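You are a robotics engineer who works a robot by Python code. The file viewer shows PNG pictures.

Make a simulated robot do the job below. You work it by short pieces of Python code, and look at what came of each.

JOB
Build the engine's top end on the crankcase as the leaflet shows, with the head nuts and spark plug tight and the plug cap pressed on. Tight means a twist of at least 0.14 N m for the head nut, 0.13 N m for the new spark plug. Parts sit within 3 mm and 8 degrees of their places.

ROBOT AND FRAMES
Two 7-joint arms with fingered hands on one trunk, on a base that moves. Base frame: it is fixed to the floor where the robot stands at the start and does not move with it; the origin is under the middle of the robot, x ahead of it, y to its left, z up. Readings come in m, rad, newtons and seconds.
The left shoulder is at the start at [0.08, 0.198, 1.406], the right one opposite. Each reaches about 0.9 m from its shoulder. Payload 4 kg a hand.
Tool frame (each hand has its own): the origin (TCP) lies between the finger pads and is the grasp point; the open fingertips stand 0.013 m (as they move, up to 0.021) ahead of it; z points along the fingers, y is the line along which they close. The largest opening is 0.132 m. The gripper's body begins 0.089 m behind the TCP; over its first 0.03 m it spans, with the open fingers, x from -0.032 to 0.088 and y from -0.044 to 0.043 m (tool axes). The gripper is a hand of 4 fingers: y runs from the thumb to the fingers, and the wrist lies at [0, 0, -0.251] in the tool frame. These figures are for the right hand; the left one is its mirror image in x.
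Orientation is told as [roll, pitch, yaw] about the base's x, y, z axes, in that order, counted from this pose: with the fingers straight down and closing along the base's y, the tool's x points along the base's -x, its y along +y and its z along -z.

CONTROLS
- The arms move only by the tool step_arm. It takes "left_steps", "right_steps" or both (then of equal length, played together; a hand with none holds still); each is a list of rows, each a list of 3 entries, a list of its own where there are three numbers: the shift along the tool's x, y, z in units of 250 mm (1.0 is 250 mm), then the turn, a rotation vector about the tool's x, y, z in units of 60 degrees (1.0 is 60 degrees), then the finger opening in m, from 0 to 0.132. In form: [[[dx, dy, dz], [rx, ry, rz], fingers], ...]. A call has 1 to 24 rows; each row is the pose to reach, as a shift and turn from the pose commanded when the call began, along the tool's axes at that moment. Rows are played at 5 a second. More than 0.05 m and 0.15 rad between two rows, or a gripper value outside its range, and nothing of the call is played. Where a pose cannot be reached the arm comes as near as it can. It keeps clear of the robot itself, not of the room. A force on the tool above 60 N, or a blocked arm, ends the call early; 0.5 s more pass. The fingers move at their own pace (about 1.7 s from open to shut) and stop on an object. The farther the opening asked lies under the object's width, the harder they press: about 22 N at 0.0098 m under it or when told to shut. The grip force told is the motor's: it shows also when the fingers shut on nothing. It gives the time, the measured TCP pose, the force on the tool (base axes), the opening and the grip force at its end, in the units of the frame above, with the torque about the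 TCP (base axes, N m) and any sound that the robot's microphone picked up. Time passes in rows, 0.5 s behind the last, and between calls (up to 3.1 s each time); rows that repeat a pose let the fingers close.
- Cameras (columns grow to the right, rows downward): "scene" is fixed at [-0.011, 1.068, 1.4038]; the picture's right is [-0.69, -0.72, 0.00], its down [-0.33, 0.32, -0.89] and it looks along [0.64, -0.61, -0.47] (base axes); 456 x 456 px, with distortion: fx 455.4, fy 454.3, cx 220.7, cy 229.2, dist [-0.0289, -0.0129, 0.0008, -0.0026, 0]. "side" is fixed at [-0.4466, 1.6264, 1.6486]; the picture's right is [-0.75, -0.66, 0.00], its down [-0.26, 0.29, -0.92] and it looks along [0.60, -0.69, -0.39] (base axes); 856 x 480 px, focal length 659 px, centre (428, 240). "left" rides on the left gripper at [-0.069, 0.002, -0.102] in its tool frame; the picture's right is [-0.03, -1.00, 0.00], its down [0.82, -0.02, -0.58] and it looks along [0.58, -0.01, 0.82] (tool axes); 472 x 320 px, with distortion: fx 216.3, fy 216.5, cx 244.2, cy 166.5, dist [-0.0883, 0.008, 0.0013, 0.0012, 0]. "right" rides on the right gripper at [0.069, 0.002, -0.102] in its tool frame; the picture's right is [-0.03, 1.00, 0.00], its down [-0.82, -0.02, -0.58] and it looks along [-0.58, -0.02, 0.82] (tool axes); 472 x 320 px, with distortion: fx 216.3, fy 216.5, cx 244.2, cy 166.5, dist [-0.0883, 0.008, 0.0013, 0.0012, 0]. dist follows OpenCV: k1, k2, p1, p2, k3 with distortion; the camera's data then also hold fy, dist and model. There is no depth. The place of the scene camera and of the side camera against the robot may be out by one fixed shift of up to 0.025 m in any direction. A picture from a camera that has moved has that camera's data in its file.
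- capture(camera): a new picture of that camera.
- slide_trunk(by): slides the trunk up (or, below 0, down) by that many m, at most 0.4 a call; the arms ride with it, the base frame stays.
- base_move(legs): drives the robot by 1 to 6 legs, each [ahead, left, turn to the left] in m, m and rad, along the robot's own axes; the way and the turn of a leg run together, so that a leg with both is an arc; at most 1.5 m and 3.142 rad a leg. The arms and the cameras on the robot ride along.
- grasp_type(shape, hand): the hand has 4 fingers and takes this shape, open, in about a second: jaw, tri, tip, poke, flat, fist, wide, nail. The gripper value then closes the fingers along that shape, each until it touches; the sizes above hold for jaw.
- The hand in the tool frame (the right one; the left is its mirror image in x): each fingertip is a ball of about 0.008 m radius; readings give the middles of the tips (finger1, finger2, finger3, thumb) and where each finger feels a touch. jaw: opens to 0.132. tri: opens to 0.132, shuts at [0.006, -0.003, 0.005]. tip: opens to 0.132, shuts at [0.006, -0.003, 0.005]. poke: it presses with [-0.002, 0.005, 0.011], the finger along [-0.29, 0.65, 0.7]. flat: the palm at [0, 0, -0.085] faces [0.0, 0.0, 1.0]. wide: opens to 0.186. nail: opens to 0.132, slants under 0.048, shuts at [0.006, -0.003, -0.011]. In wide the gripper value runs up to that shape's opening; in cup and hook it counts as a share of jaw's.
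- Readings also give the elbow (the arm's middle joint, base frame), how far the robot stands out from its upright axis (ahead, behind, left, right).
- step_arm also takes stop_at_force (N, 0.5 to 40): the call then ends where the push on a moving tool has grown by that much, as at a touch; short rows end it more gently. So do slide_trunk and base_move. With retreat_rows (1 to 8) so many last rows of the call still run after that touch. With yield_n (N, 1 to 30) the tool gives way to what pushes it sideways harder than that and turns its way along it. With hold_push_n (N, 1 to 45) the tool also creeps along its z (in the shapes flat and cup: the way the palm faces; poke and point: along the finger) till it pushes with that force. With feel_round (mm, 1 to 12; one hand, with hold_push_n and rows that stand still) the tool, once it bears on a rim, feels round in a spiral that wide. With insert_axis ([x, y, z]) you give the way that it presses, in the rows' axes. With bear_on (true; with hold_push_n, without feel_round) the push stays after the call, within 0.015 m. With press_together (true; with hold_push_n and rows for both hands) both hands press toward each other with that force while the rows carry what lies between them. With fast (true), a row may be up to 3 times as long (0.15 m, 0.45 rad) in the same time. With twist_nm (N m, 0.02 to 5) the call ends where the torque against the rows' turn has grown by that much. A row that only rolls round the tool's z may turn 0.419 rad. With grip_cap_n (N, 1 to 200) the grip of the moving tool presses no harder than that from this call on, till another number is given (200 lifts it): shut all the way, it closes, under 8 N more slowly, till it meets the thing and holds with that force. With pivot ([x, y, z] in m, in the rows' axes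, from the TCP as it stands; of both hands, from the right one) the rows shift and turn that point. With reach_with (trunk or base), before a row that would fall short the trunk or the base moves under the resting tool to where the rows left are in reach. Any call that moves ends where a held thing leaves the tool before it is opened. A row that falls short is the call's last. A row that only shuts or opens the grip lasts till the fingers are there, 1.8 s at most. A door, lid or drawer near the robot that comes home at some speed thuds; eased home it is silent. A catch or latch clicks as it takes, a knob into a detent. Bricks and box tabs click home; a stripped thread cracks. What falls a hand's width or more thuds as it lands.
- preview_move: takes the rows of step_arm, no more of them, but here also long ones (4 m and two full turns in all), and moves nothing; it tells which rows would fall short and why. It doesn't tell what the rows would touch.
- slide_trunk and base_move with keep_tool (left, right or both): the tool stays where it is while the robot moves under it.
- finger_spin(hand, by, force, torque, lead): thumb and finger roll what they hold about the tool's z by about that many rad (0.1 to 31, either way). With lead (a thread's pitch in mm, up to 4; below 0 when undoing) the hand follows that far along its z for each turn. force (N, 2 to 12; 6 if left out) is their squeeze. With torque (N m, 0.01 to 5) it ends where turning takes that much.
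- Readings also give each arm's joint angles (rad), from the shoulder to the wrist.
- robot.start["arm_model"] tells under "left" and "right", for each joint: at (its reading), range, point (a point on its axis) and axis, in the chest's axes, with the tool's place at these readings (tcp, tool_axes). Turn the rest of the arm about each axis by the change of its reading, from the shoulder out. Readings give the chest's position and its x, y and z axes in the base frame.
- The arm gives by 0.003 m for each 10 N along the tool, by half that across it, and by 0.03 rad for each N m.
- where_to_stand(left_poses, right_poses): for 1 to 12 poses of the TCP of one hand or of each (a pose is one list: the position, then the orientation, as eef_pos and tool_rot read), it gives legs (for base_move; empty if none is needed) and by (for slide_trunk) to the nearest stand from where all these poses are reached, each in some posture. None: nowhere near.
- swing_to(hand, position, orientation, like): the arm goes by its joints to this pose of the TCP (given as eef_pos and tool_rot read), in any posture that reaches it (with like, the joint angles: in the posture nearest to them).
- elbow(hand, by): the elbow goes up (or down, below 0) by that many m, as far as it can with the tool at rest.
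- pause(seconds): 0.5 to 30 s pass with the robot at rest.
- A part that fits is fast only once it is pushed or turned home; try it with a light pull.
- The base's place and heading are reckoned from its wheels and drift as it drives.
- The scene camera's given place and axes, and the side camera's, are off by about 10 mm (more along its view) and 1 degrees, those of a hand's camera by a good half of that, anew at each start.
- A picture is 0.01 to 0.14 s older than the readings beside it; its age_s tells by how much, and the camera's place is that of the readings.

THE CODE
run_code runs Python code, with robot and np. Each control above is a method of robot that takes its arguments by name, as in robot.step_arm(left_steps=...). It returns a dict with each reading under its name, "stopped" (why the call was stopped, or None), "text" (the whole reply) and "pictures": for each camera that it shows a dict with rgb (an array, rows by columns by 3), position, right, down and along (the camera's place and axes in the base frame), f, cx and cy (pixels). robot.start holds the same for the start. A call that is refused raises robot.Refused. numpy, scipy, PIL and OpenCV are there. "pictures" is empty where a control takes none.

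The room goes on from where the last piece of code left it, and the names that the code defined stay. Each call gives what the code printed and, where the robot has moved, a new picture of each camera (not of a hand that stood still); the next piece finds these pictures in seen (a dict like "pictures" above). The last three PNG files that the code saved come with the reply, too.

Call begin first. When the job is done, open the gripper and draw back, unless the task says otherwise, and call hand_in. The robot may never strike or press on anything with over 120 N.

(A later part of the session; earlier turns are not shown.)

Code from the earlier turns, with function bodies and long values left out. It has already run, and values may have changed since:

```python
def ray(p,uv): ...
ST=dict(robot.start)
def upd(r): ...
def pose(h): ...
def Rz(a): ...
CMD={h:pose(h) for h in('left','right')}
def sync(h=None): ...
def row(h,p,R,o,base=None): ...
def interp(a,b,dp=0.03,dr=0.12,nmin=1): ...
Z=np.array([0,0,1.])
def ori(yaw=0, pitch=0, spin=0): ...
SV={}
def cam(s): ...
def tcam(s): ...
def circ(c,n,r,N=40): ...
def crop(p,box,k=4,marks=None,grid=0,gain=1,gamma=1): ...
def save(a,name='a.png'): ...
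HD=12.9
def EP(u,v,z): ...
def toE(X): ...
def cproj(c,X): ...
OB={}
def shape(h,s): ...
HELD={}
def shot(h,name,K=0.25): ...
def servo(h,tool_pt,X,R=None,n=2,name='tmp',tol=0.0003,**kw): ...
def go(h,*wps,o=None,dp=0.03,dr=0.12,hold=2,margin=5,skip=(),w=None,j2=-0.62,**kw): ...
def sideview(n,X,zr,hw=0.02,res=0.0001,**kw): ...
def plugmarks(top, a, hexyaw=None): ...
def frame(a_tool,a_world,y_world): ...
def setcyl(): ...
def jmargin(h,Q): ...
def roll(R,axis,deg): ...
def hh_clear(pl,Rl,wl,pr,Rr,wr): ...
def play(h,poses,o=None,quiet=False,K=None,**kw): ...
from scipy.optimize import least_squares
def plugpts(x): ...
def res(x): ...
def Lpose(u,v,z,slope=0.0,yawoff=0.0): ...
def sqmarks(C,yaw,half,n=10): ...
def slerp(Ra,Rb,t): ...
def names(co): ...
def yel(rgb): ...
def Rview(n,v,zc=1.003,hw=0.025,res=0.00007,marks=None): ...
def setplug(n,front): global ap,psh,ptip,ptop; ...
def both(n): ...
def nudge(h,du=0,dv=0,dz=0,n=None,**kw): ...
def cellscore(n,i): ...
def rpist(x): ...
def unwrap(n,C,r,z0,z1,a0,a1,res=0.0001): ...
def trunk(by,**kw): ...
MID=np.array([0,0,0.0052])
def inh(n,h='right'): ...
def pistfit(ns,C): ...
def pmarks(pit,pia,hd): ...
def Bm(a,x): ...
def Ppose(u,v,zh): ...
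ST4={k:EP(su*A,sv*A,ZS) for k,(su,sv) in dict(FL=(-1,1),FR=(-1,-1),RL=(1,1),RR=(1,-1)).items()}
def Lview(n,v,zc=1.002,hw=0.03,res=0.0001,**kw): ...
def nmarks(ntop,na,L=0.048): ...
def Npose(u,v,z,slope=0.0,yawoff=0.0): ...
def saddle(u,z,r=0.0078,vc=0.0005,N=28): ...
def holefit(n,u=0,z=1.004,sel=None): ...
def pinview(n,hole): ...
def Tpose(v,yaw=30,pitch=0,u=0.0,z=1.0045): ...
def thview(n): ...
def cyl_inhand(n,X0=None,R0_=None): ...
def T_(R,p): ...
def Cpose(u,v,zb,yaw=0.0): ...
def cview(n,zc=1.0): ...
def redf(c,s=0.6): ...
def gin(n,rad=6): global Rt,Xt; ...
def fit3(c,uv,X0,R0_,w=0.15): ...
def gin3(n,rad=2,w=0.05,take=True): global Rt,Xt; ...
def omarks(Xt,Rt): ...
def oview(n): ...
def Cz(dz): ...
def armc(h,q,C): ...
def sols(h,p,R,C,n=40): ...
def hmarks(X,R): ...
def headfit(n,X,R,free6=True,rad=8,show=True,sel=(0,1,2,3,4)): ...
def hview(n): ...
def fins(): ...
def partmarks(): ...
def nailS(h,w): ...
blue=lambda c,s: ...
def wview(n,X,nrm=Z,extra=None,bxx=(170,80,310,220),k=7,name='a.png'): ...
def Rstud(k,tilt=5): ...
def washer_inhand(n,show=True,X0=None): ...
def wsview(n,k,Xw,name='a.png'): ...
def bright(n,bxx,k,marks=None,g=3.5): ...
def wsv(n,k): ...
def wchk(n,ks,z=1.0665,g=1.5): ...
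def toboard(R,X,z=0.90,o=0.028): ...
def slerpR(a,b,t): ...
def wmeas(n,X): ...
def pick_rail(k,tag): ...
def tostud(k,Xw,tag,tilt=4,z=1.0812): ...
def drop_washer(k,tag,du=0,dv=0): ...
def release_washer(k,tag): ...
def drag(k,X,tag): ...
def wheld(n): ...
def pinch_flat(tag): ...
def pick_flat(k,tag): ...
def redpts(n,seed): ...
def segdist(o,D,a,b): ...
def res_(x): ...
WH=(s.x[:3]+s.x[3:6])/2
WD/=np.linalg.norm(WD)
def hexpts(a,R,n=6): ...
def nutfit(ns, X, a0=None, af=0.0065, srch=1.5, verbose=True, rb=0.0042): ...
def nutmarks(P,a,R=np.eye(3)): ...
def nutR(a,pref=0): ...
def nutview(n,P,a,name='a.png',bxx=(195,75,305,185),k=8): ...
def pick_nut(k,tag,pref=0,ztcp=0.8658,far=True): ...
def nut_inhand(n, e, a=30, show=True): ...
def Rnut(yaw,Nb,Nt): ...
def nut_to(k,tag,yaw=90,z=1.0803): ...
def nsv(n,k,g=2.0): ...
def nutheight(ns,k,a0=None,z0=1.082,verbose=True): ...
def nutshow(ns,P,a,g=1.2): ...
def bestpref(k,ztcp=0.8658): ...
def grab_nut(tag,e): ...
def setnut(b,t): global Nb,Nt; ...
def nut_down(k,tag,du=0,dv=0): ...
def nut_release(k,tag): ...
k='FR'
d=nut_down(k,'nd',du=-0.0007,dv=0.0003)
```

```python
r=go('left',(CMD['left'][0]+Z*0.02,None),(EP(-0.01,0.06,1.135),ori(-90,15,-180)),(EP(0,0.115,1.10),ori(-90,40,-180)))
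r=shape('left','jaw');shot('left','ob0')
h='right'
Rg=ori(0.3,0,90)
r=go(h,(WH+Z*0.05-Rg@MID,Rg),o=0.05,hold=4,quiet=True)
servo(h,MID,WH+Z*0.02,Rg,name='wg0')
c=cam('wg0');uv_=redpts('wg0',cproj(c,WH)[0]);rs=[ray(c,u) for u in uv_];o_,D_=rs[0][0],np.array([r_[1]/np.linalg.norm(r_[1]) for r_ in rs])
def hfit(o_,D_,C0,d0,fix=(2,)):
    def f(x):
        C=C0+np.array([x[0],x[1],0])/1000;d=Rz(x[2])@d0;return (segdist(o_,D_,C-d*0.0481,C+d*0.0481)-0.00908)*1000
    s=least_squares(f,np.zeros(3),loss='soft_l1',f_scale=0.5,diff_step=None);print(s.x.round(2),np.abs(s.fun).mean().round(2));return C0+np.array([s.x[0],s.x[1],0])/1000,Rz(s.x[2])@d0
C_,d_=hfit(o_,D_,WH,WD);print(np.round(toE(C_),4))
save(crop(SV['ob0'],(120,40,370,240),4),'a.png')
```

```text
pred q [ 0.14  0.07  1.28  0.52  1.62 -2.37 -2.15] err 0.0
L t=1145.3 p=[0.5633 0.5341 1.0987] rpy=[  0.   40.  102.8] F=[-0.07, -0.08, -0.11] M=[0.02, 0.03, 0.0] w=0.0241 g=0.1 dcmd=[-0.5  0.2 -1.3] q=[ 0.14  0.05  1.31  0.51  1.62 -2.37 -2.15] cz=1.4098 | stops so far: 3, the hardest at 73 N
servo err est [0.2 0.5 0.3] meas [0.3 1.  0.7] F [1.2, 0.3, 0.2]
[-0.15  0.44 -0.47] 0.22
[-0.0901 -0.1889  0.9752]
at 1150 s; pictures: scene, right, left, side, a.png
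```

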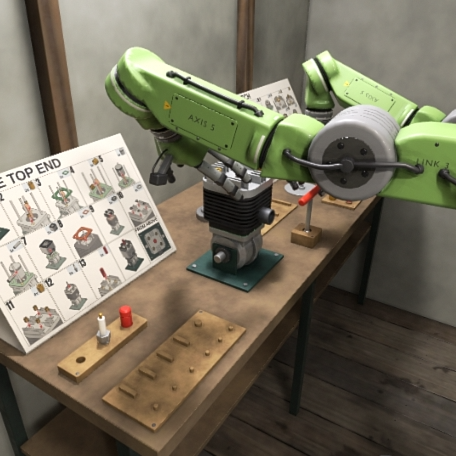

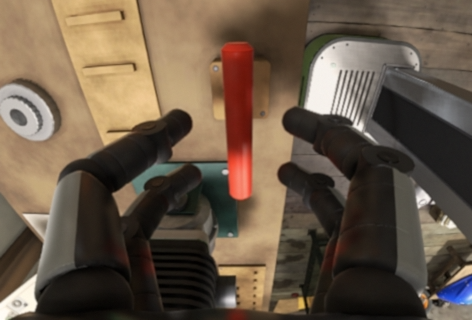

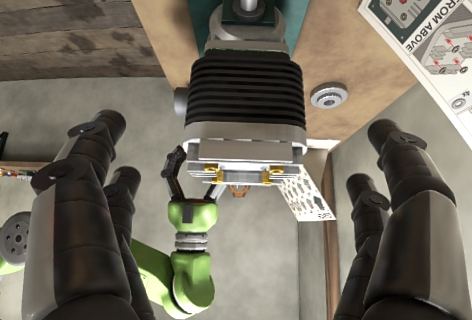

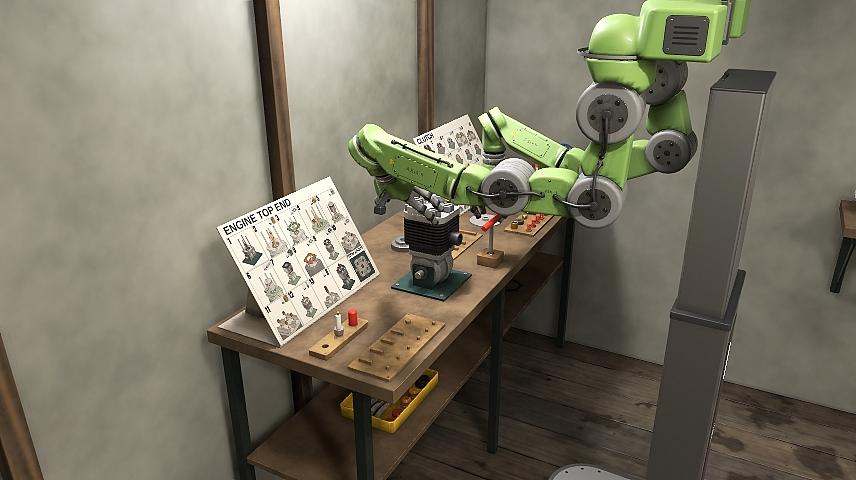

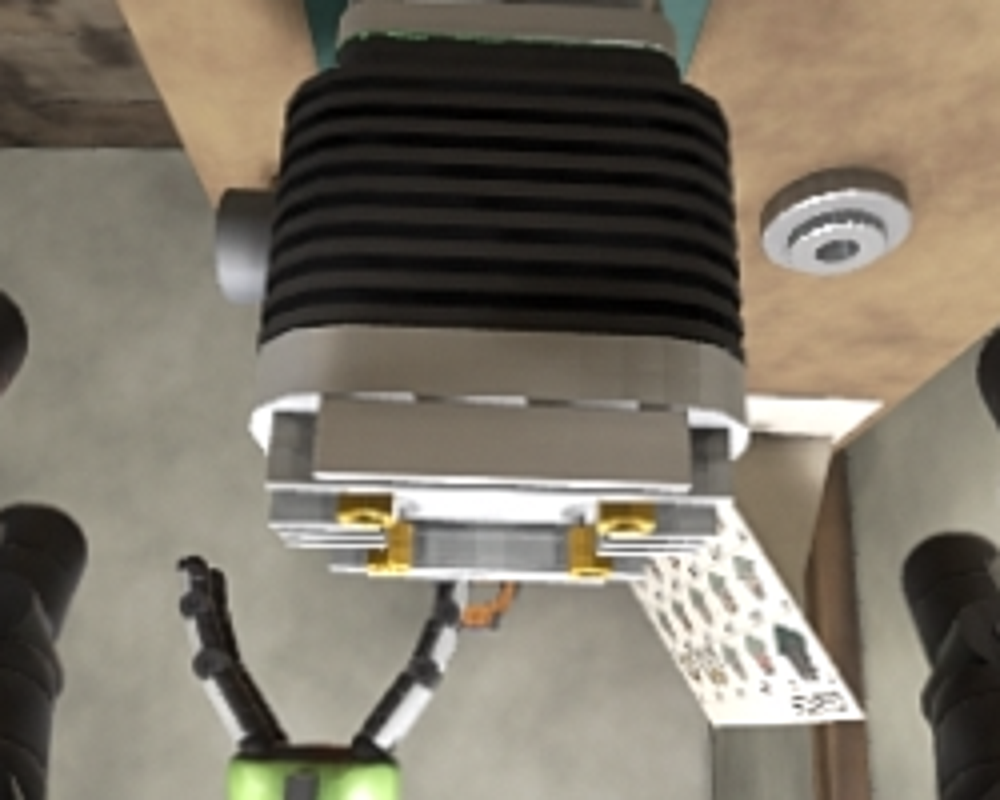

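```python
WH0=C_.copy()
servo(h,MID,WH0,Rg,name='wg1',stop_at_force=3)
r=play(h,[CMD[h]]*7,o=0.0,grip_cap_n=200);print(ST['right_fingertips']);WPICK=pose(h)
r=nudge(h,dz=0.05,n=12,stop_at_force=8);print(r['stopped'])
r=upd(robot.pause(seconds=0.6));print(r.get('right_mean force'),r['right_wrist_torque'])
shot(h,'wg2')
```

```text
servo err est [-0.1 -0.1  0.1] meas [-0.2 -0.3  0.3] F [0.5, 0.1, -0.7]
R t=1155.4 p=[0.5431 0.2173 0.9797] rpy=[ -0.2  -0.2 103.3] F=[0.26, -0.2, 0.02] M=[0.02, -0.02, -0.01] w=0.0153 g=22.5 dcmd=[-0.7 -0.1 -0.8] q=[ 0.02 -0.3   1.15  1.06  2.2   2.45 -1.  ] cz=1.4096 | right_touch: [[0.0183, 0.0088, 0.0051], [-0.0185, 0.0076, 0.0047], [-0.0172, -0.0102, 0.0045], [0.0185, -0.009, 0.0047]] | stops so far: 3, the hardest at 73 N
[[0.0183, 0.0139, 0.0044], [-0.0179, 0.0137, 0.0041], [-0.018, -0.0134, 0.0044], [0.018, -0.0142, 0.0042]]
R t=1158.4 p=[0.5439 0.2166 1.0296] rpy=[ -0.2  -0.3 103.3] F=[-0.28, 0.04, -1.43] M=[-0.01, 0.01, 0.02] w=0.0153 g=21.8 dcmd=[ 0.1 -0.8 -0.9] q=[ 0.02 -0.33  1.35  0.97  2.07  2.62 -1.13] cz=1.4096 | right_touch: [[0.0184, 0.0088, 0.0053], [-0.0175, 0.0084, 0.0052], [-0.0179, -0.0097, 0.0045], [0.0176, -0.0094, 0.0051]] | stops so far: 3, the hardest at 73 N
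None
[-0.27, -0.1, -1.29] [0.02, 0.05, -0.02]
at 1159 s; pictures: scene, right, side
```

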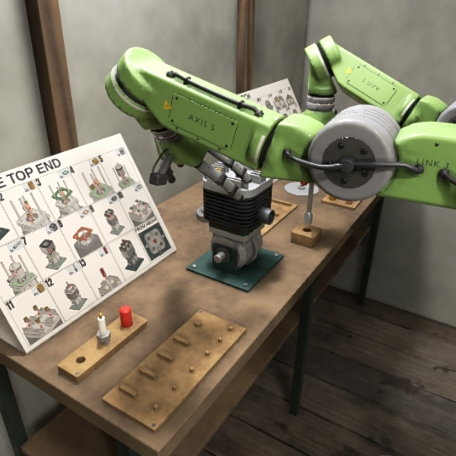

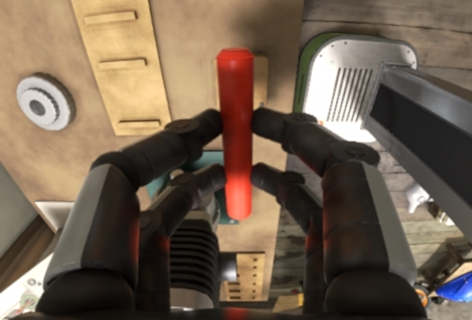

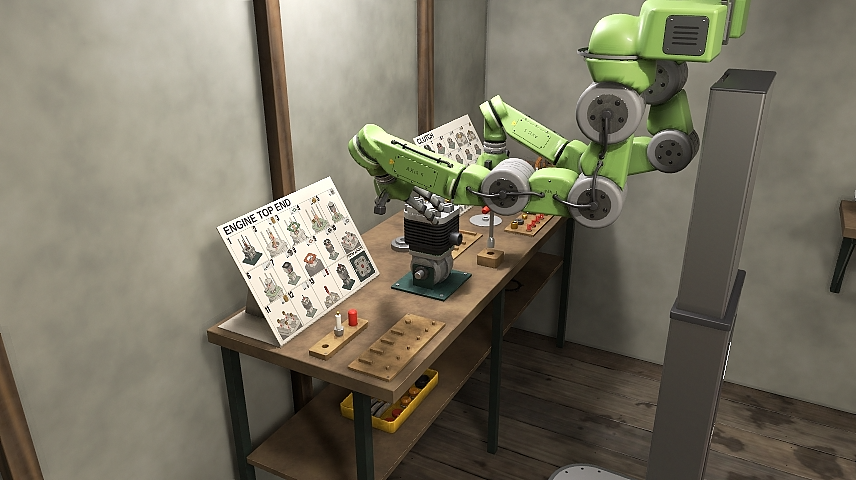

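```python
OB.pop('wrench');OB.pop('wshaft')
HELD[h]=np.array([[0,0,z,0.006] for z in np.linspace(0.01,0.1,8)]+[[0,0,z,0.01] for z in(0.105,0.12)]+[[x,0,0.005,0.009] for x in np.linspace(-.048,.048,7)])
r=trunk(1.43-ST['chest position'][2])
Rg=ori(0,0,90)
r=go(h,(EP(-0.02,-0.18,1.12),Rg),(EP(0.03,-0.14,1.225),Rg))
shot('left','ob1');shot(h,'wg3')
p_,R_=cam('wg3')['tp']
mk=cproj(cam('ob1'),np.array([p_+R_@[0,0,z] for z in np.arange(0,0.131,0.01)]))
save(crop(SV['ob1'],(190,150,330,300),6,marks=mk),'a.png')
```

```text
None [0.032, 0.3233, 1.4284] [0.5634, 0.5357, 1.1205] [0.545, 0.2167, 1.0494] [(243, 'fin2'), (246, 'fin0')] [(206, 'fin3'), (207, 'fin1')]
  pred q [-0.09  0.54  1.33  0.19  1.87  2.83 -1.21] err 0.0001
R t=1162.7 p=[0.6494 0.2937 1.226 ] rpy=[  0.2   0.2 102.8] F=[0.37, 0.54, -1.23] M=[0.0, 0.01, 0.02] w=0.0153 g=21.5 dcmd=[-0.6  1.7  1. ] q=[-0.09  0.53  1.35  0.17  1.91  2.79 -1.16] cz=1.4334 | right_touch: [[0.0183, 0.0091, 0.0053], [-0.0182, 0.0078, 0.0049], [-0.0179, -0.0099, 0.0057], [0.0176, -0.0089, 0.0055]] | stops so far: 3, the hardest at 73 N
at 1163 s; pictures: scene, right, left, side, a.png
```

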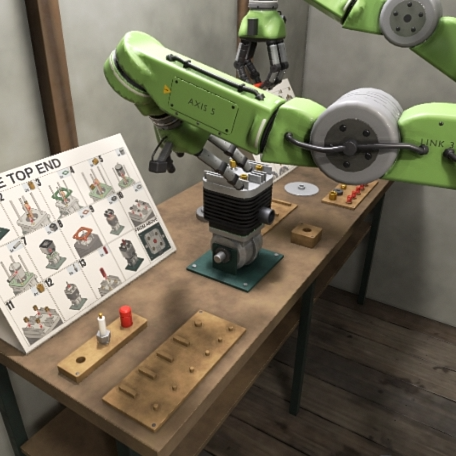

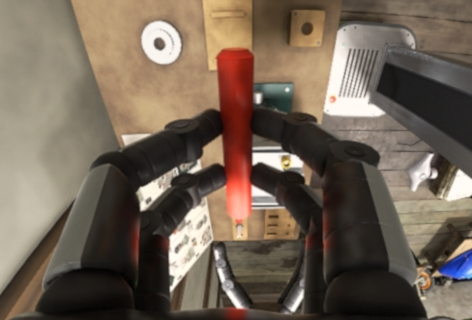

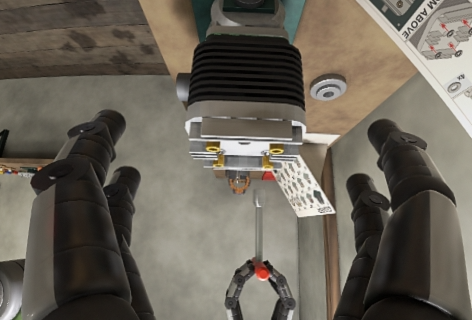

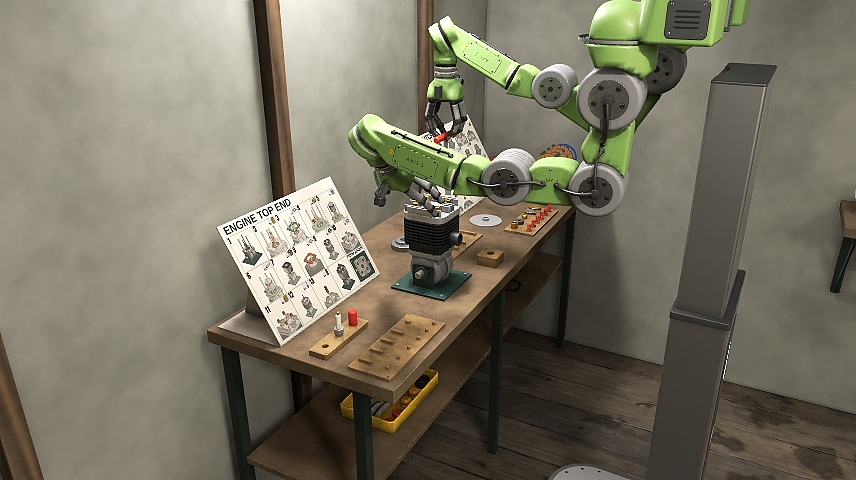

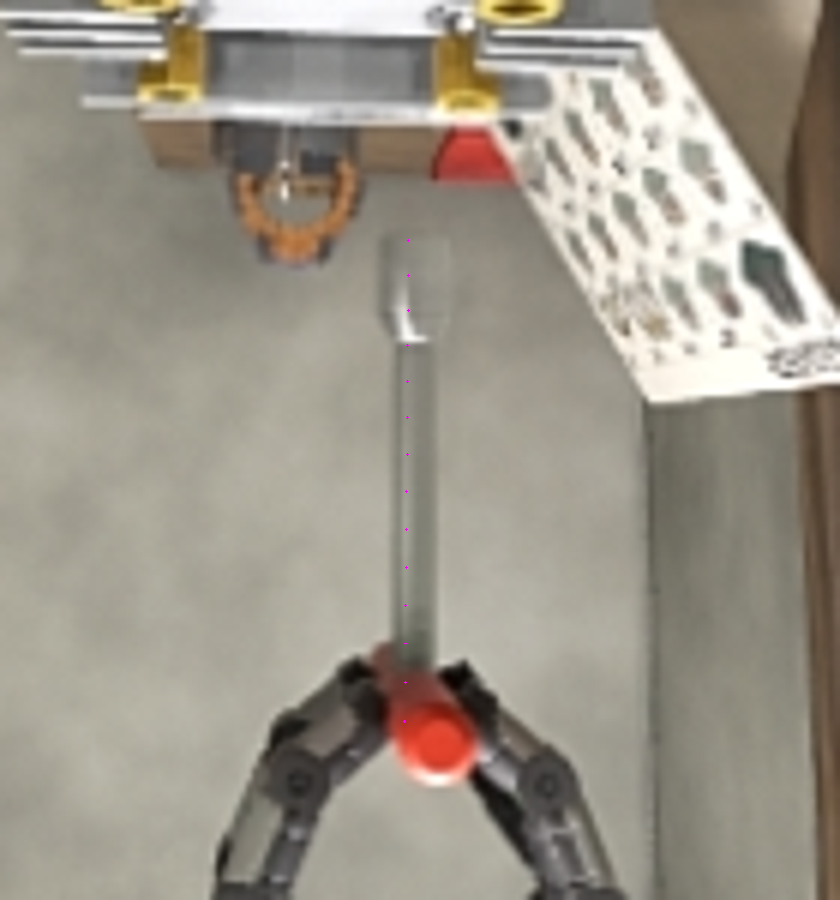

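```python
SK=np.array([0,0,0.1305])
k='RL'
def spinR(s): return ori(0,0,s)
r=go(h,(EP(0.03,-0.05,1.228),Rg),(np.r_[ST4[k][:2],1.226],Rg),skip=())
ims=[]
def obview(n,X,hw=22,k=8,mk=None,up=28,dn=22,g=1.0):
    c=cam(n);u_=cproj(c,X)[0];return crop(SV[n],(int(u_[0])-hw,int(u_[1])-dn,int(u_[0])+hw,int(u_[1])+up),k,marks=None if mk is None else cproj(c,mk),gain=g)[::-1,::-1]
for i,s in enumerate((90,180,0,-90)):
    if s==0: go(h,(None,spinR(90)),quiet=True,margin=None)
    go(h,(np.r_[ST4[k][:2],1.226],spinR(s)),quiet=True,margin=None);servo(h,SK,np.r_[ST4[k][:2],1.092],spinR(s),name=f'sk{i}');shot('left',f'skL{i}')
    p_,R_=cam(f'sk{i}')['tp'];S0=p_+R_@SK
    mk=np.vstack([circ(S0,Z,0.0095,16),circ(S0+Z*0.022,Z,0.0095,8),circ(np.r_[ST4[k][:2],1.0835],Z,0.0065,12)])
    ims.append(obview(f'skL{i}',S0,mk=mk,up=36,dn=20));print(ST['right_joint angles'])
save(np.hstack(ims),'a.png')
```

```text
pred q [-0.4   0.73  1.    0.32  1.9   2.8  -0.87] err 0.0
R t=1165.3 p=[0.6139 0.4574 1.2245] rpy=[  0.1   0.2 102.8] F=[0.17, 0.07, -1.18] M=[-0.01, -0.03, -0.01] w=0.0152 g=22.0 dcmd=[ 1.  -1.7 -1.5] q=[-0.39  0.73  1.01  0.31  1.9   2.8  -0.87] cz=1.4317 | right_touch: [[0.0187, 0.0091, 0.0052], [-0.0184, 0.0078, 0.005], [-0.0172, -0.0101, 0.0045], [0.0191, -0.0089, 0.0046]] | stops so far: 3, the hardest at 73 N
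servo err est [-0.6  0.4  0.7] meas [-1.2  0.7  1.4] F [0.5, 0.6, -0.4]
[-0.396, 0.707, 1.023, 0.321, 1.899, 2.803, -0.869]
servo err est [-0.2  0.5  0.2] meas [-0.4  1.1  0.5] F [-0.2, -0.5, -1.5]
[-0.396, 0.75, 1.114, 0.143, 2.018, 2.667, -2.323]
servo err est [ 0.4 -0.  -0.5] meas [ 0.7 -0.1 -1.2] F [-0.5, 0.4, -1.7]
[-0.394, 0.709, 1.016, 0.326, 1.913, 2.791, 0.709]
servo err est [-0.4 -0.2  0.3] meas [-0.9 -0.4  0.5] F [-0.2, -0.1, -0.6]
[-0.396, 0.723, 1.004, 0.321, 1.892, 2.812, 2.26]
at 1185 s; pictures: scene, right, side, a.png
```

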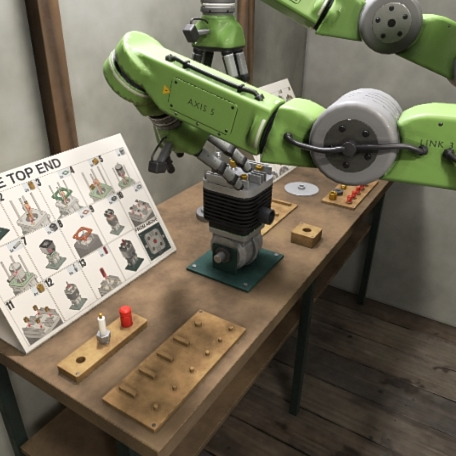

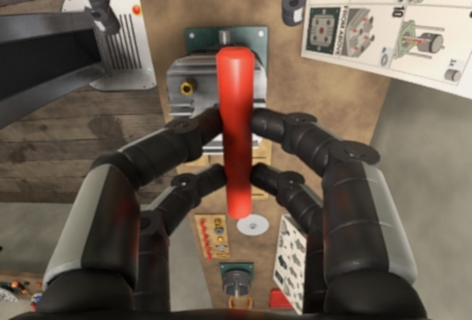

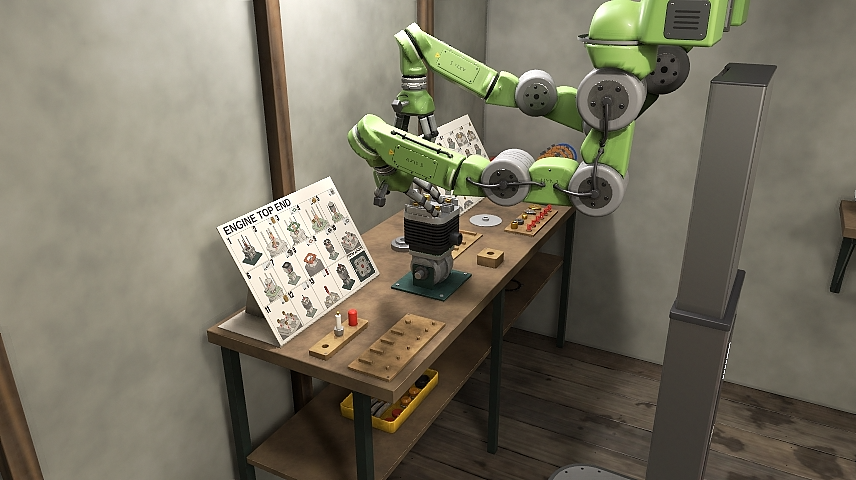

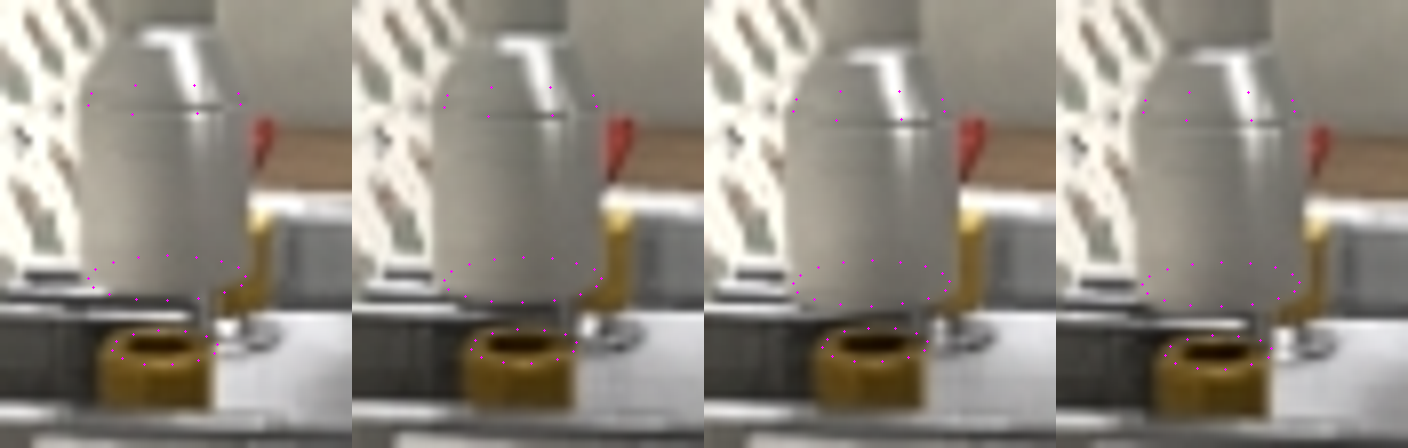

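```python
SPIN=-90
def unwind(s,z=None):
    global SPIN
    p=CMD[h][0] if z is None else np.r_[CMD[h][0][:2],z]
    n=max(1,int(np.ceil(abs(s-SPIN)/22)));ps=[(p,spinR(SPIN+(s-SPIN)*(i+1)/n)) for i in range(n)]
    r=play(h,ps+ps[-1:]*2,quiet=True);SPIN=s;return r
def skz(): p_,R_=pose(h);return p_+R_@SK
def skshow(n,k,name='a.png'):
    shot('left',n);S0=skz();im=obview(n,np.r_[ST4[k][:2],1.085],hw=28,up=40,dn=22,mk=circ(S0,Z,0.01,16))
    if name:save(im,name)
    return im
def _row_test(): return row(h,CMD[h][0],spinR(SPIN+22),0)
print(_row_test())
r=unwind(180);print(ST['right_joint angles'])
servo(h,SK,np.r_[ST4[k][:2],1.087],spinR(180),name='sk')
r=nudge(h,dz=-0.014,n=14,stop_at_force=3);print(np.round(toE(skz())-toE(ST4[k]),4),skz()[2])
skshow('skL',k);
```

```text
[[0.0, 0.0, 0.0], [-0.0016754561080567483, 0.0007942182596673341, -0.3658997722992388], 0.0]
[-0.394, 0.782, 1.107, 0.115, 2.025, 2.662, -2.318]
servo err est [ 0.4  0.1 -0. ] meas [ 0.8  0.1 -0. ] F [-0.7, 1.0, -1.8]
R t=1193.2 p=[0.6131 0.4586 1.203 ] rpy=[   0.     0.1 -167.2] F=[-0.07, 0.22, -0.79] M=[0.01, 0.01, 0.01] w=0.0152 g=21.7 dcmd=[-0.1 -0.5 -0.5] q=[-0.39  0.72  1.1   0.17  2.05  2.63 -2.29] cz=1.4155 | right_touch: [[0.0169, 0.0091, 0.0051], [-0.0179, 0.0086, 0.0049], [-0.0188, -0.0088, 0.0049], [0.0182, -0.009, 0.0054]] | stops so far: 3, the hardest at 73 N
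[ 0.0002 -0.0005 -0.0058] 1.0725000652499945
at 1193 s; pictures: scene, right, side, a.png
```

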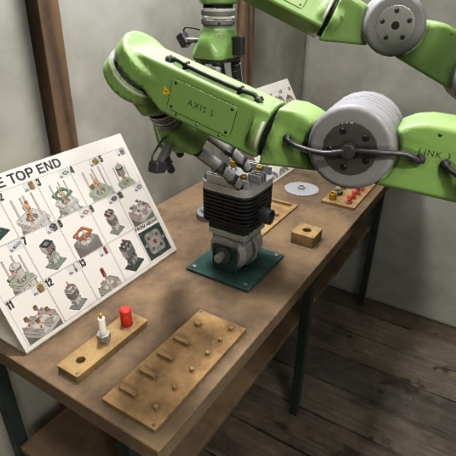

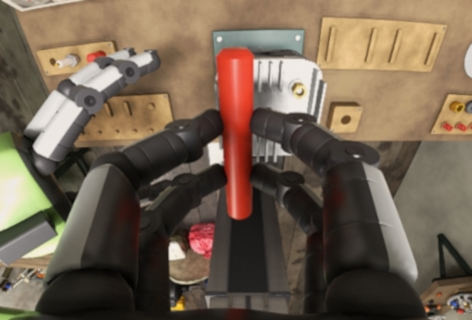

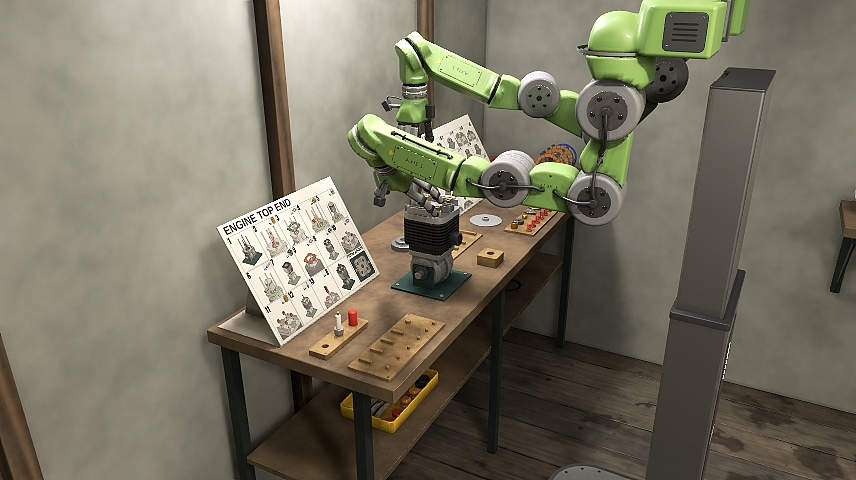

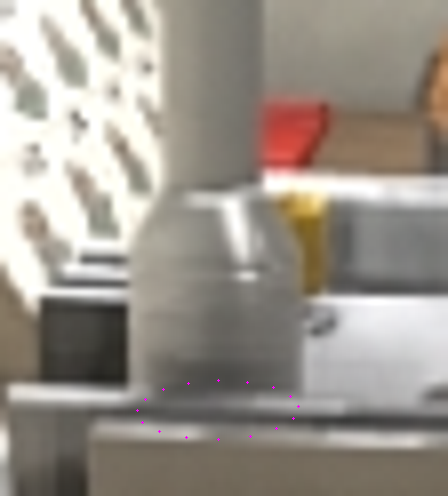

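```python
r=nudge(h,dz=-0.009,n=10,stop_at_force=3);print(np.round(toE(skz())-toE(ST4[k]),4),skz()[2])
```

```text
R t=1195.8 p=[0.6129 0.4591 1.1973] rpy=[   0.     0.1 -167.2] F=[1.0, 0.0, 0.1] M=[-0.03, -0.02, 0.01] w=0.0152 g=22.3 dcmd=[-0.3  0.1  3. ] q=[-0.4   0.71  1.09  0.19  2.06  2.62 -2.28] cz=1.4155 STOP: stopped in row 11 (right hand): the force on the tool changed by as much as was asked; the commanded pose now lies on the row's line, as far along as the tool got | right_touch: [[0.0185, 0.0083, 0.0054], [-0.0182, 0.0084, 0.0051], [-0.0184, -0.0091, 0.0054], [0.0174, -0.0095, 0.0049]] | stops so far: 3, the hardest at 73 N
[ 0.0002  0.     -0.0115] 1.0668000652499945
at 1196 s; pictures: scene, right, side
```

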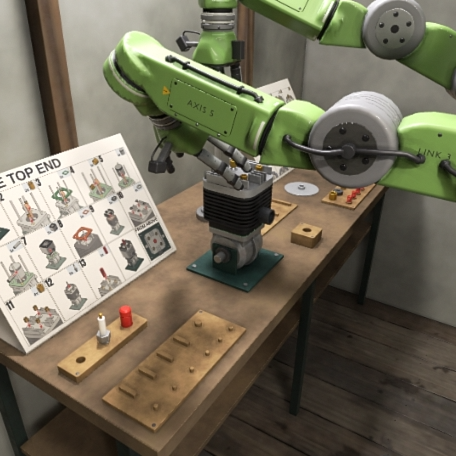

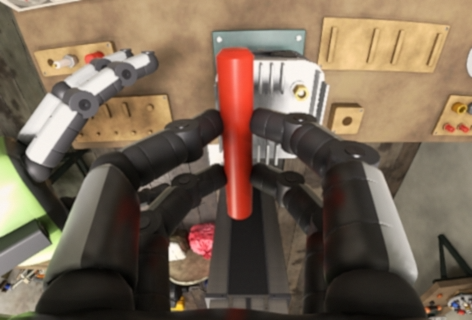

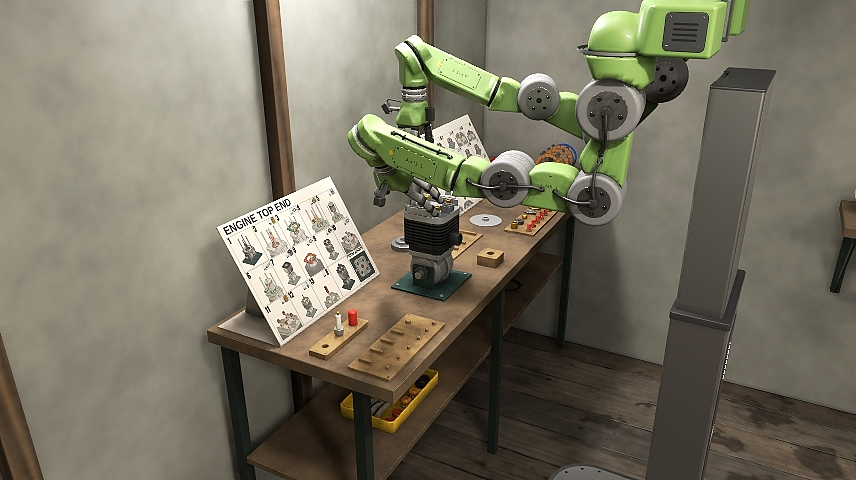

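```python
def meanM(n=4):
    M=[];F=[]
    for i in range(n):
        r=upd(robot.pause(seconds=0.5));M.append(r[h+'_wrist_torque']);F.append(r[h+'_force'])
    return np.mean(M,0).round(3),np.mean(F,0).round(1)
def curspin(ref):
    R=pose(h)[1];a=np.degrees(np.arctan2(-R[1,0],-R[0,0]))-HD;return a+360*round((ref-a)/360)
def turn(k,to,step=3,tw=0.1,z=1.069,absmax=0.1,log=True):
    global SPIN
    p=np.r_[ST4[k][:2],z+SK[2]]+WOFF
    while SPIN>to+0.01:
        ss=np.maximum(SPIN-step*np.arange(1,25),to);ss=ss[:np.argmax(ss<=to)+1] if ss[-1]<=to else ss
        r=play(h,[(p,spinR(s)) for s in ss],quiet=True,twist_nm=tw,K=0.3)
        SPIN=curspin(SPIN-30) if r['stopped'] else ss[-1]
        if log:print(round(SPIN,1),'M',r[h+'_wrist_torque'],'F',r[h+'_force'],'sk',np.round((toE(skz())-toE(ST4[k]))*1000,1),'J7',ST[h+'_joint angles'][6],[kk+':'+str(r[kk]) for kk in r if 'sound' in kk or 'heard' in kk])
        if r['stopped'] or r['short'] or abs(r[h+'_wrist_torque'][2])>absmax: return r
    return None
WOFF=np.zeros(3)
r=nudge(h,dz=0.002,quiet=True);print(meanM(3))
r=turn(k,-115);print(r and r['text'][-300:])
```

```text
(array([-0.033,  0.007, -0.01 ]), array([ 0. , -0.1, -1.8]))
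108 M [-0.04, 0.01, -0.03] F [1.1, -0.2, -2.1] sk [-0.6  0.3 -9.7] J7 -1.124 []
36 M [0.03, -0.02, -0.02] F [0.6, -0.1, -2.2] sk [  0.1   0.4 -10.1] J7 0.145 []
-36 M [0.01, -0.11, 0.0] F [0.6, -0.4, 0.0] sk [-1.4  1.2 -7.7] J7 1.391 []
-108 M [0.06, 0.01, 0.0] F [0.0, 0.8, -1.7] sk [  0.1   0.  -11.6] J7 2.611 []
-115 M [0.1, -0.01, -0.02] F [0.7, 1.2, -3.2] sk [ -0.7   0.6 -11.7] J7 2.697 []
None
at 1221 s; pictures: scene, right, side
```

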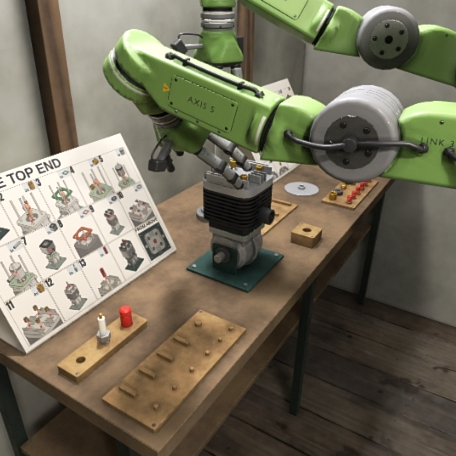

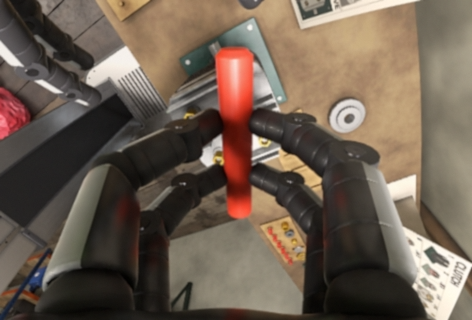

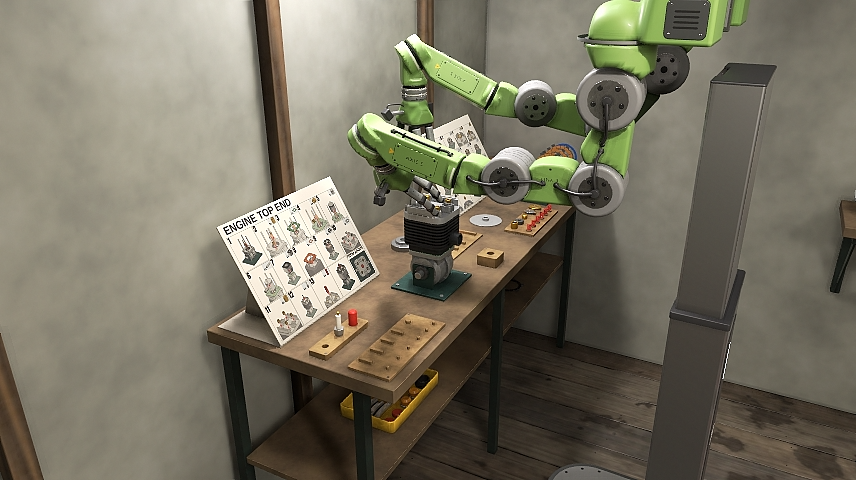

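```python
def liftoff(k,back=3,z=1.092):
    global SPIN
    SPIN+=back;p=CMD[h][0];play(h,[(p,spinR(SPIN))]*2,quiet=True)
    p1=np.r_[ST4[k][:2],z+SK[2]]+WOFF
    r=play(h,interp(CMD[h],(p1,spinR(SPIN)),0.004,0.1)+[(p1,spinR(SPIN))],quiet=True,stop_at_force=6);return r
r=liftoff(k,z=1.097);print(r['stopped'])
shot('left','nh1')
for n in('ob1','nh1'):
    for kk in ST4: nutheight([n],kk)
def nutside(ns,ks=('RL','FL','RR','FR')):
    return np.vstack([np.hstack([obview(n,np.r_[ST4[kk][:2],1.08],hw=16,up=16,dn=14,k=10,mk=np.vstack([circ(np.r_[ST4[kk][:2],1.0835],Z,0.0065,12)])) for kk in ks]) for n in ns])
save(nutside(['ob1','nh1']),'a.png')
```

```text
None
FL dxy [0.55 0.16] top z 1.0829 ang 23.3
FR dxy [0.27 0.04] top z 1.0827 ang 33.6
RL dxy [0.14 0.1 ] top z 1.0827 ang 6.9
RR dxy [0.52 0.23] top z 1.0827 ang -5.7
FL dxy [ 0.07 -0.02] top z 1.0814 ang 1.6
FR dxy [0.06 0.02] top z 1.0811 ang 9.4
RL dxy [-0.03 -0.01] top z 1.0803 ang 16.0
RR dxy [-0.01  0.01] top z 1.0812 ang 11.6
at 1223 s; pictures: scene, right, side, a.png
```

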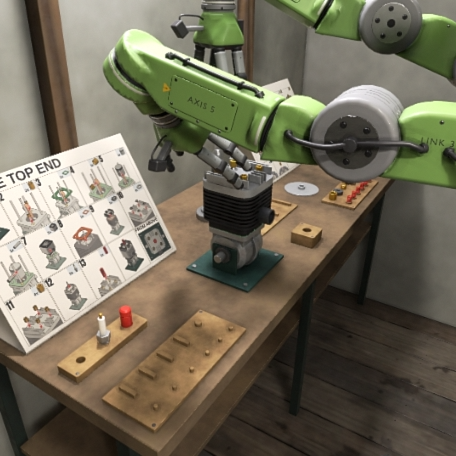

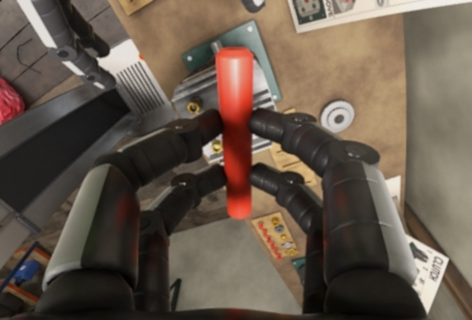

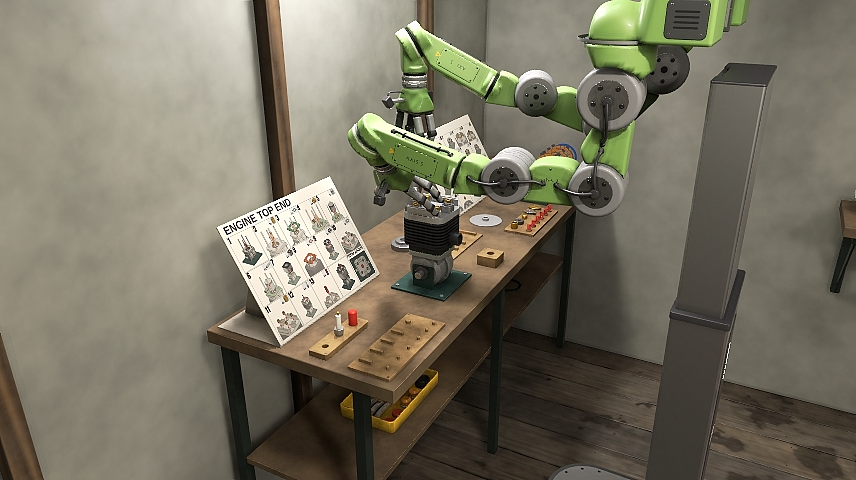

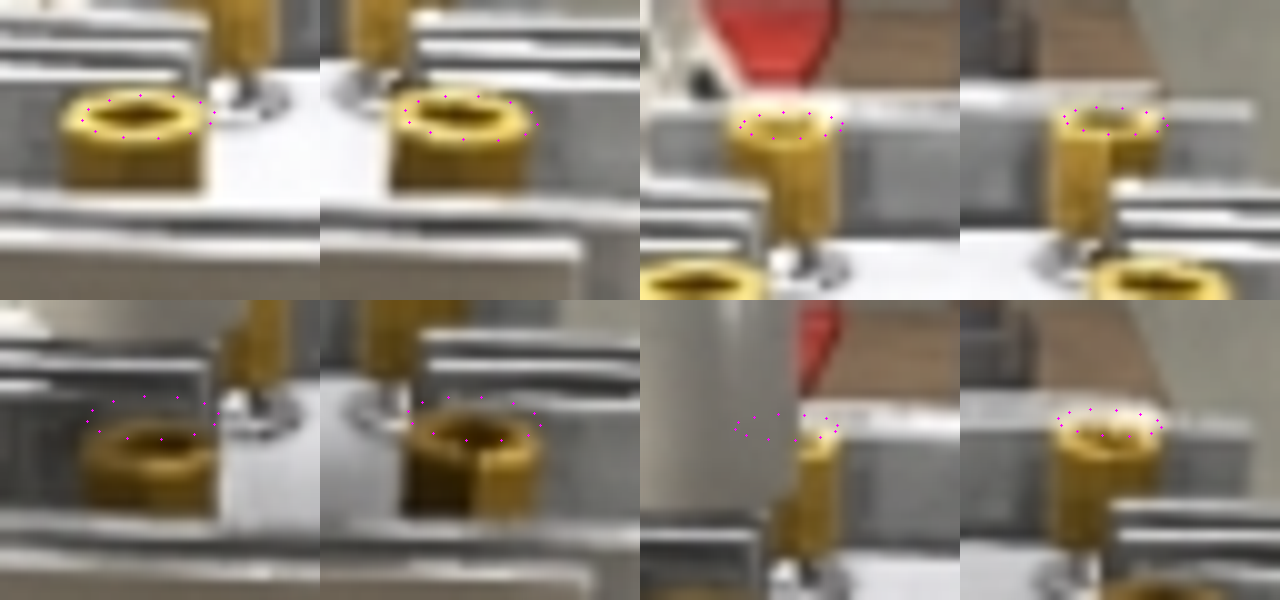

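```python
def engage(k,s,tries=(0,-7,7,-15,15,-25,30)):
    global SPIN
    for i,d in enumerate(tries):
        unwind(s+d)
        servo_q(SK,np.r_[ST4[k][:2],1.088]+WOFF,spinR(SPIN))
        r=nudge(h,dz=-0.0185,n=12,stop_at_force=3,quiet=True);z=skz()[2]
        if z<1.075: print('on at',round(SPIN,1),'z',round(z,4));return True
        print('blocked at',round(z,4),'spin',SPIN);nudge(h,dz=1.089-z,quiet=True)
    return False
def servo_q(pt,X,R):
    for i in range(2):
        p=np.array(X)-R@pt
        if i and np.linalg.norm(p-CMD[h][0])<0.0003:break
        play(h,interp(CMD[h],(p,R),0.01,0.1)+[(p,R)]*2,quiet=True);shot(h,'tmp')
def stroke(k,step=3,first=None):
    s=first if first is not None else SPIN+60*np.floor((200-SPIN)/60)
    if not engage(k,s):return 'blocked'
    r=turn(k,-115,step=step,z=1.0695)
    if r is not None:return r
    liftoff(k);return None
for i in range(2):
    r=stroke(k)
    if r is not None:break
print(r if isinstance(r,str) or r is None else r['stopped'])
if r is None: sync('left');shot('left','nh2');[nutheight(['nh2'],kk) for kk in('RL','FL')];save(nutside(['nh2']),'a.png')
```

```text
R t=1230.3 p=[0.6114 0.4588 1.2144] rpy=[  -0.2   -0.1 -159.1] F=[-0.3, -0.3, -0.3] M=[0.02, -0.02, 0.0] w=0.0157 g=22.1 dcmd=[-1.7 -0.  14.7] q=[-0.39  0.74  1.11  0.15  2.04  2.65 -2.44] cz=1.4188 STOP: stopped in row 5 (right hand): the force on the tool changed by as much as was asked; the commanded pose now lies on the row's line, as far along as the tool got | right_touch: [[0.0178, 0.0084, 0.0049], [-0.0183, 0.0082, 0.0054], [-0.0184, -0.0083, 0.005], [0.0191, -0.0095, 0.0044]] | stops so far: 3, the hardest at 73 N
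blocked at 1.0839 spin 188.0
R t=1235.0 p=[0.6123 0.4582 1.2141] rpy=[  -0.4    0.2 -166.3] F=[0.2, -0.3, -0.3] M=[-0.01, 0.02, 0.01] w=0.0157 g=22.2 dcmd=[-0.9 -1.3 14. ] q=[-0.39  0.74  1.08  0.21  1.99  2.71 -2.37] cz=1.4147 STOP: stopped in row 5 (right hand): the force on the tool changed by as much as was asked; the commanded pose now lies on the row's line, as far along as the tool got | right_touch: [[0.0179, 0.0088, 0.0049], [-0.0179, 0.007, 0.0052], [-0.0191, -0.0099, 0.0053], [0.0195, -0.008, 0.0051]] | stops so far: 3, the hardest at 73 N
blocked at 1.0836 spin 181.0
R t=1240.0 p=[0.6138 0.4587 1.2139] rpy=[  -0.1    0.2 -152. ] F=[-0.7, -0.2, 1.0] M=[0.05, 0.0, 0.0] w=0.0157 g=21.6 dcmd=[ 0.8 -0.5 14.3] q=[-0.39  0.75  1.11  0.14  2.04  2.64 -2.57] cz=1.4147 STOP: stopped in row 6 (right hand): the force on the tool changed by as much as was asked; the commanded pose now lies on the row's line, as far along as the tool got | right_touch: [[0.0178, 0.0081, 0.0045], [-0.0186, 0.0083, 0.0054], [-0.0187, -0.0092, 0.0047], [0.0196, -0.0089, 0.0051]] | stops so far: 3, the hardest at 73 N
blocked at 1.0834 spin 195.0
R t=1245.0 p=[0.6128 0.4585 1.2141] rpy=[   0.1    0.  -174.2] F=[-0.1, -0.9, 0.5] M=[0.01, -0.02, 0.0] w=0.0157 g=21.7 dcmd=[ 0.2 -0.9 14.1] q=[-0.4   0.74  1.06  0.22  1.96  2.73 -2.25] cz=1.4147 STOP: stopped in row 6 (right hand): the force on the tool changed by as much as was asked; the commanded pose now lies on the row's line, as far along as the tool got | right_touch: [[0.0174, 0.0079, 0.0058], [-0.0185, 0.008, 0.0054], [-0.0177, -0.0095, 0.0051], [0.0189, -0.0095, 0.0044]] | stops so far: 3, the hardest at 73 N
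blocked at 1.0836 spin 173.0
R t=1249.4 p=[0.6124 0.4598 1.2129] rpy=[   0.1    0.3 -143.9] F=[-0.6, -0.3, -0.8] M=[-0.06, 0.01, 0.03] w=0.0156 g=21.9 dcmd=[-0.3  0.5 12.8] q=[-0.4   0.75  1.11  0.15  2.03  2.66 -2.72] cz=1.4119 STOP: stopped in row 6 (right hand): the force on the tool changed by as much as was asked; the commanded pose now lies on the row's line, as far along as the tool got | right_touch: [[0.0186, 0.0084, 0.0056], [-0.0186, 0.0077, 0.0047], [-0.0176, -0.0088, 0.0054], [0.0187, -0.0093, 0.0054]] | stops so far: 3, the hardest at 73 N
blocked at 1.0824 spin 203.0
R t=1254.4 p=[0.6124 0.4592 1.2145] rpy=[  0.    0.  175.7] F=[-0.4, -0.2, 0.1] M=[-0.01, 0.01, -0.02] w=0.0156 g=21.6 dcmd=[-0.7 -0.3 14.7] q=[-0.4   0.74  1.04  0.26  1.93  2.77 -2.11] cz=1.417 STOP: stopped in row 5 (right hand): the force on the tool changed by as much as was asked; the commanded pose now lies on the row's line, as far along as the tool got | right_touch: [[0.0174, 0.0071, 0.005], [-0.0184, 0.0077, 0.006], [-0.0175, -0.0087, 0.0047], [0.0189, -0.009, 0.0052]] | stops so far: 3, the hardest at 73 N
blocked at 1.084 spin 163.0
R t=1259.5 p=[0.6137 0.4605 1.2149] rpy=[  -0.2    0.1 -129.1] F=[0.5, 0.7, 0.7] M=[-0.02, 0.03, 0.03] w=0.0156 g=21.9 dcmd=[ 0.9  1.  14.9] q=[-0.39  0.76  1.11  0.12  2.05  2.64 -2.96] cz=1.4126 STOP: stopped in row 5 (right hand): the force on the tool changed by as much as was asked; the commanded pose now lies on the row's line, as far along as the tool got | right_touch: [[0.0185, 0.0087, 0.0045], [-0.0183, 0.008, 0.0045], [-0.0187, -0.0086, 0.0056], [0.0196, -0.0094, 0.0053]] | stops so far: 3, the hardest at 73 N
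blocked at 1.0844 spin 218.0
blocked
at 1261 s; pictures: scene, right, side
```

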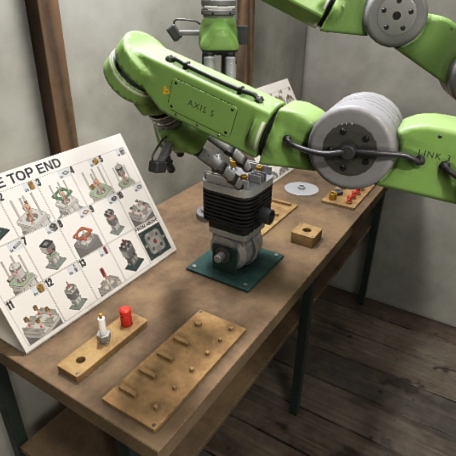

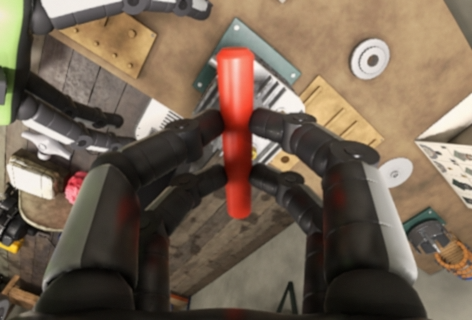

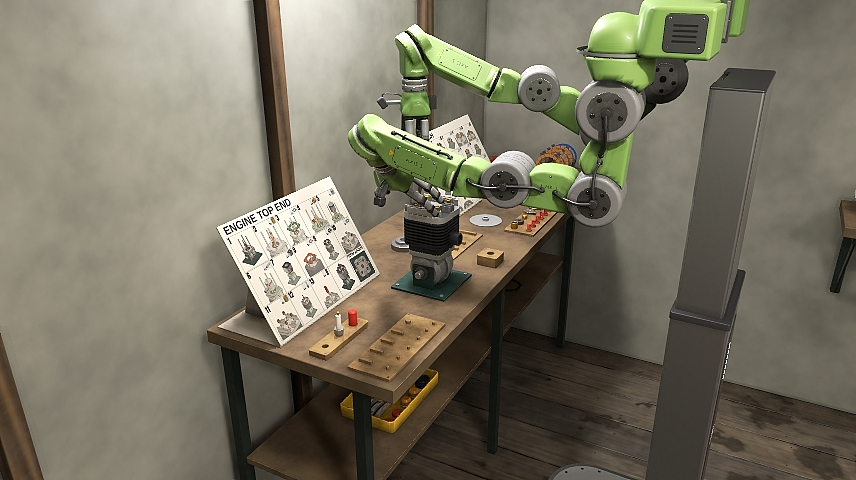

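```python
def runout(k,spins=(180,90,0,-90),z=1.091):
    ims=[]
    for i,s in enumerate(spins):
        unwind(s);servo_q(SK,np.r_[ST4[k][:2],z]+WOFF,spinR(s));sync('left');shot('left',f'skL{i}')
        S0=CMD[h][0]+CMD[h][1]@SK;print(s,np.round((toE(S0)-toE(ST4[k]))*1000,1),np.round((toE(skz())-toE(ST4[k]))*1000,1))
        mk=np.vstack([circ(S0,Z,0.01,16),circ(S0+Z*0.022,Z,0.01,8),circ(np.r_[ST4[k][:2],1.0825],Z,0.0065,12)])
        ims.append(obview(f'skL{i}',S0,mk=mk,up=36,dn=20))
    save(np.hstack(ims),'a.png')
runout(k)
save(np.hstack([crop(SV[n],(190,30,290,230),4) for n in('wg2','sk0','tmp')]),'b.png')
```

```text
180 [ 0.2 -0.  13.2] [ 0.3 -0.8 12.9]
90 [ 0.6 -0.  12.8] [ 1.1 -0.8 12.7]
0 [ 0.  -0.1 12.7] [-0.2  0.7 12.7]
-90 [-0.3 -0.4 12.8] [-0.9 -1.5 12.4]
at 1273 s; pictures: scene, right, side, a.png, b.png
```

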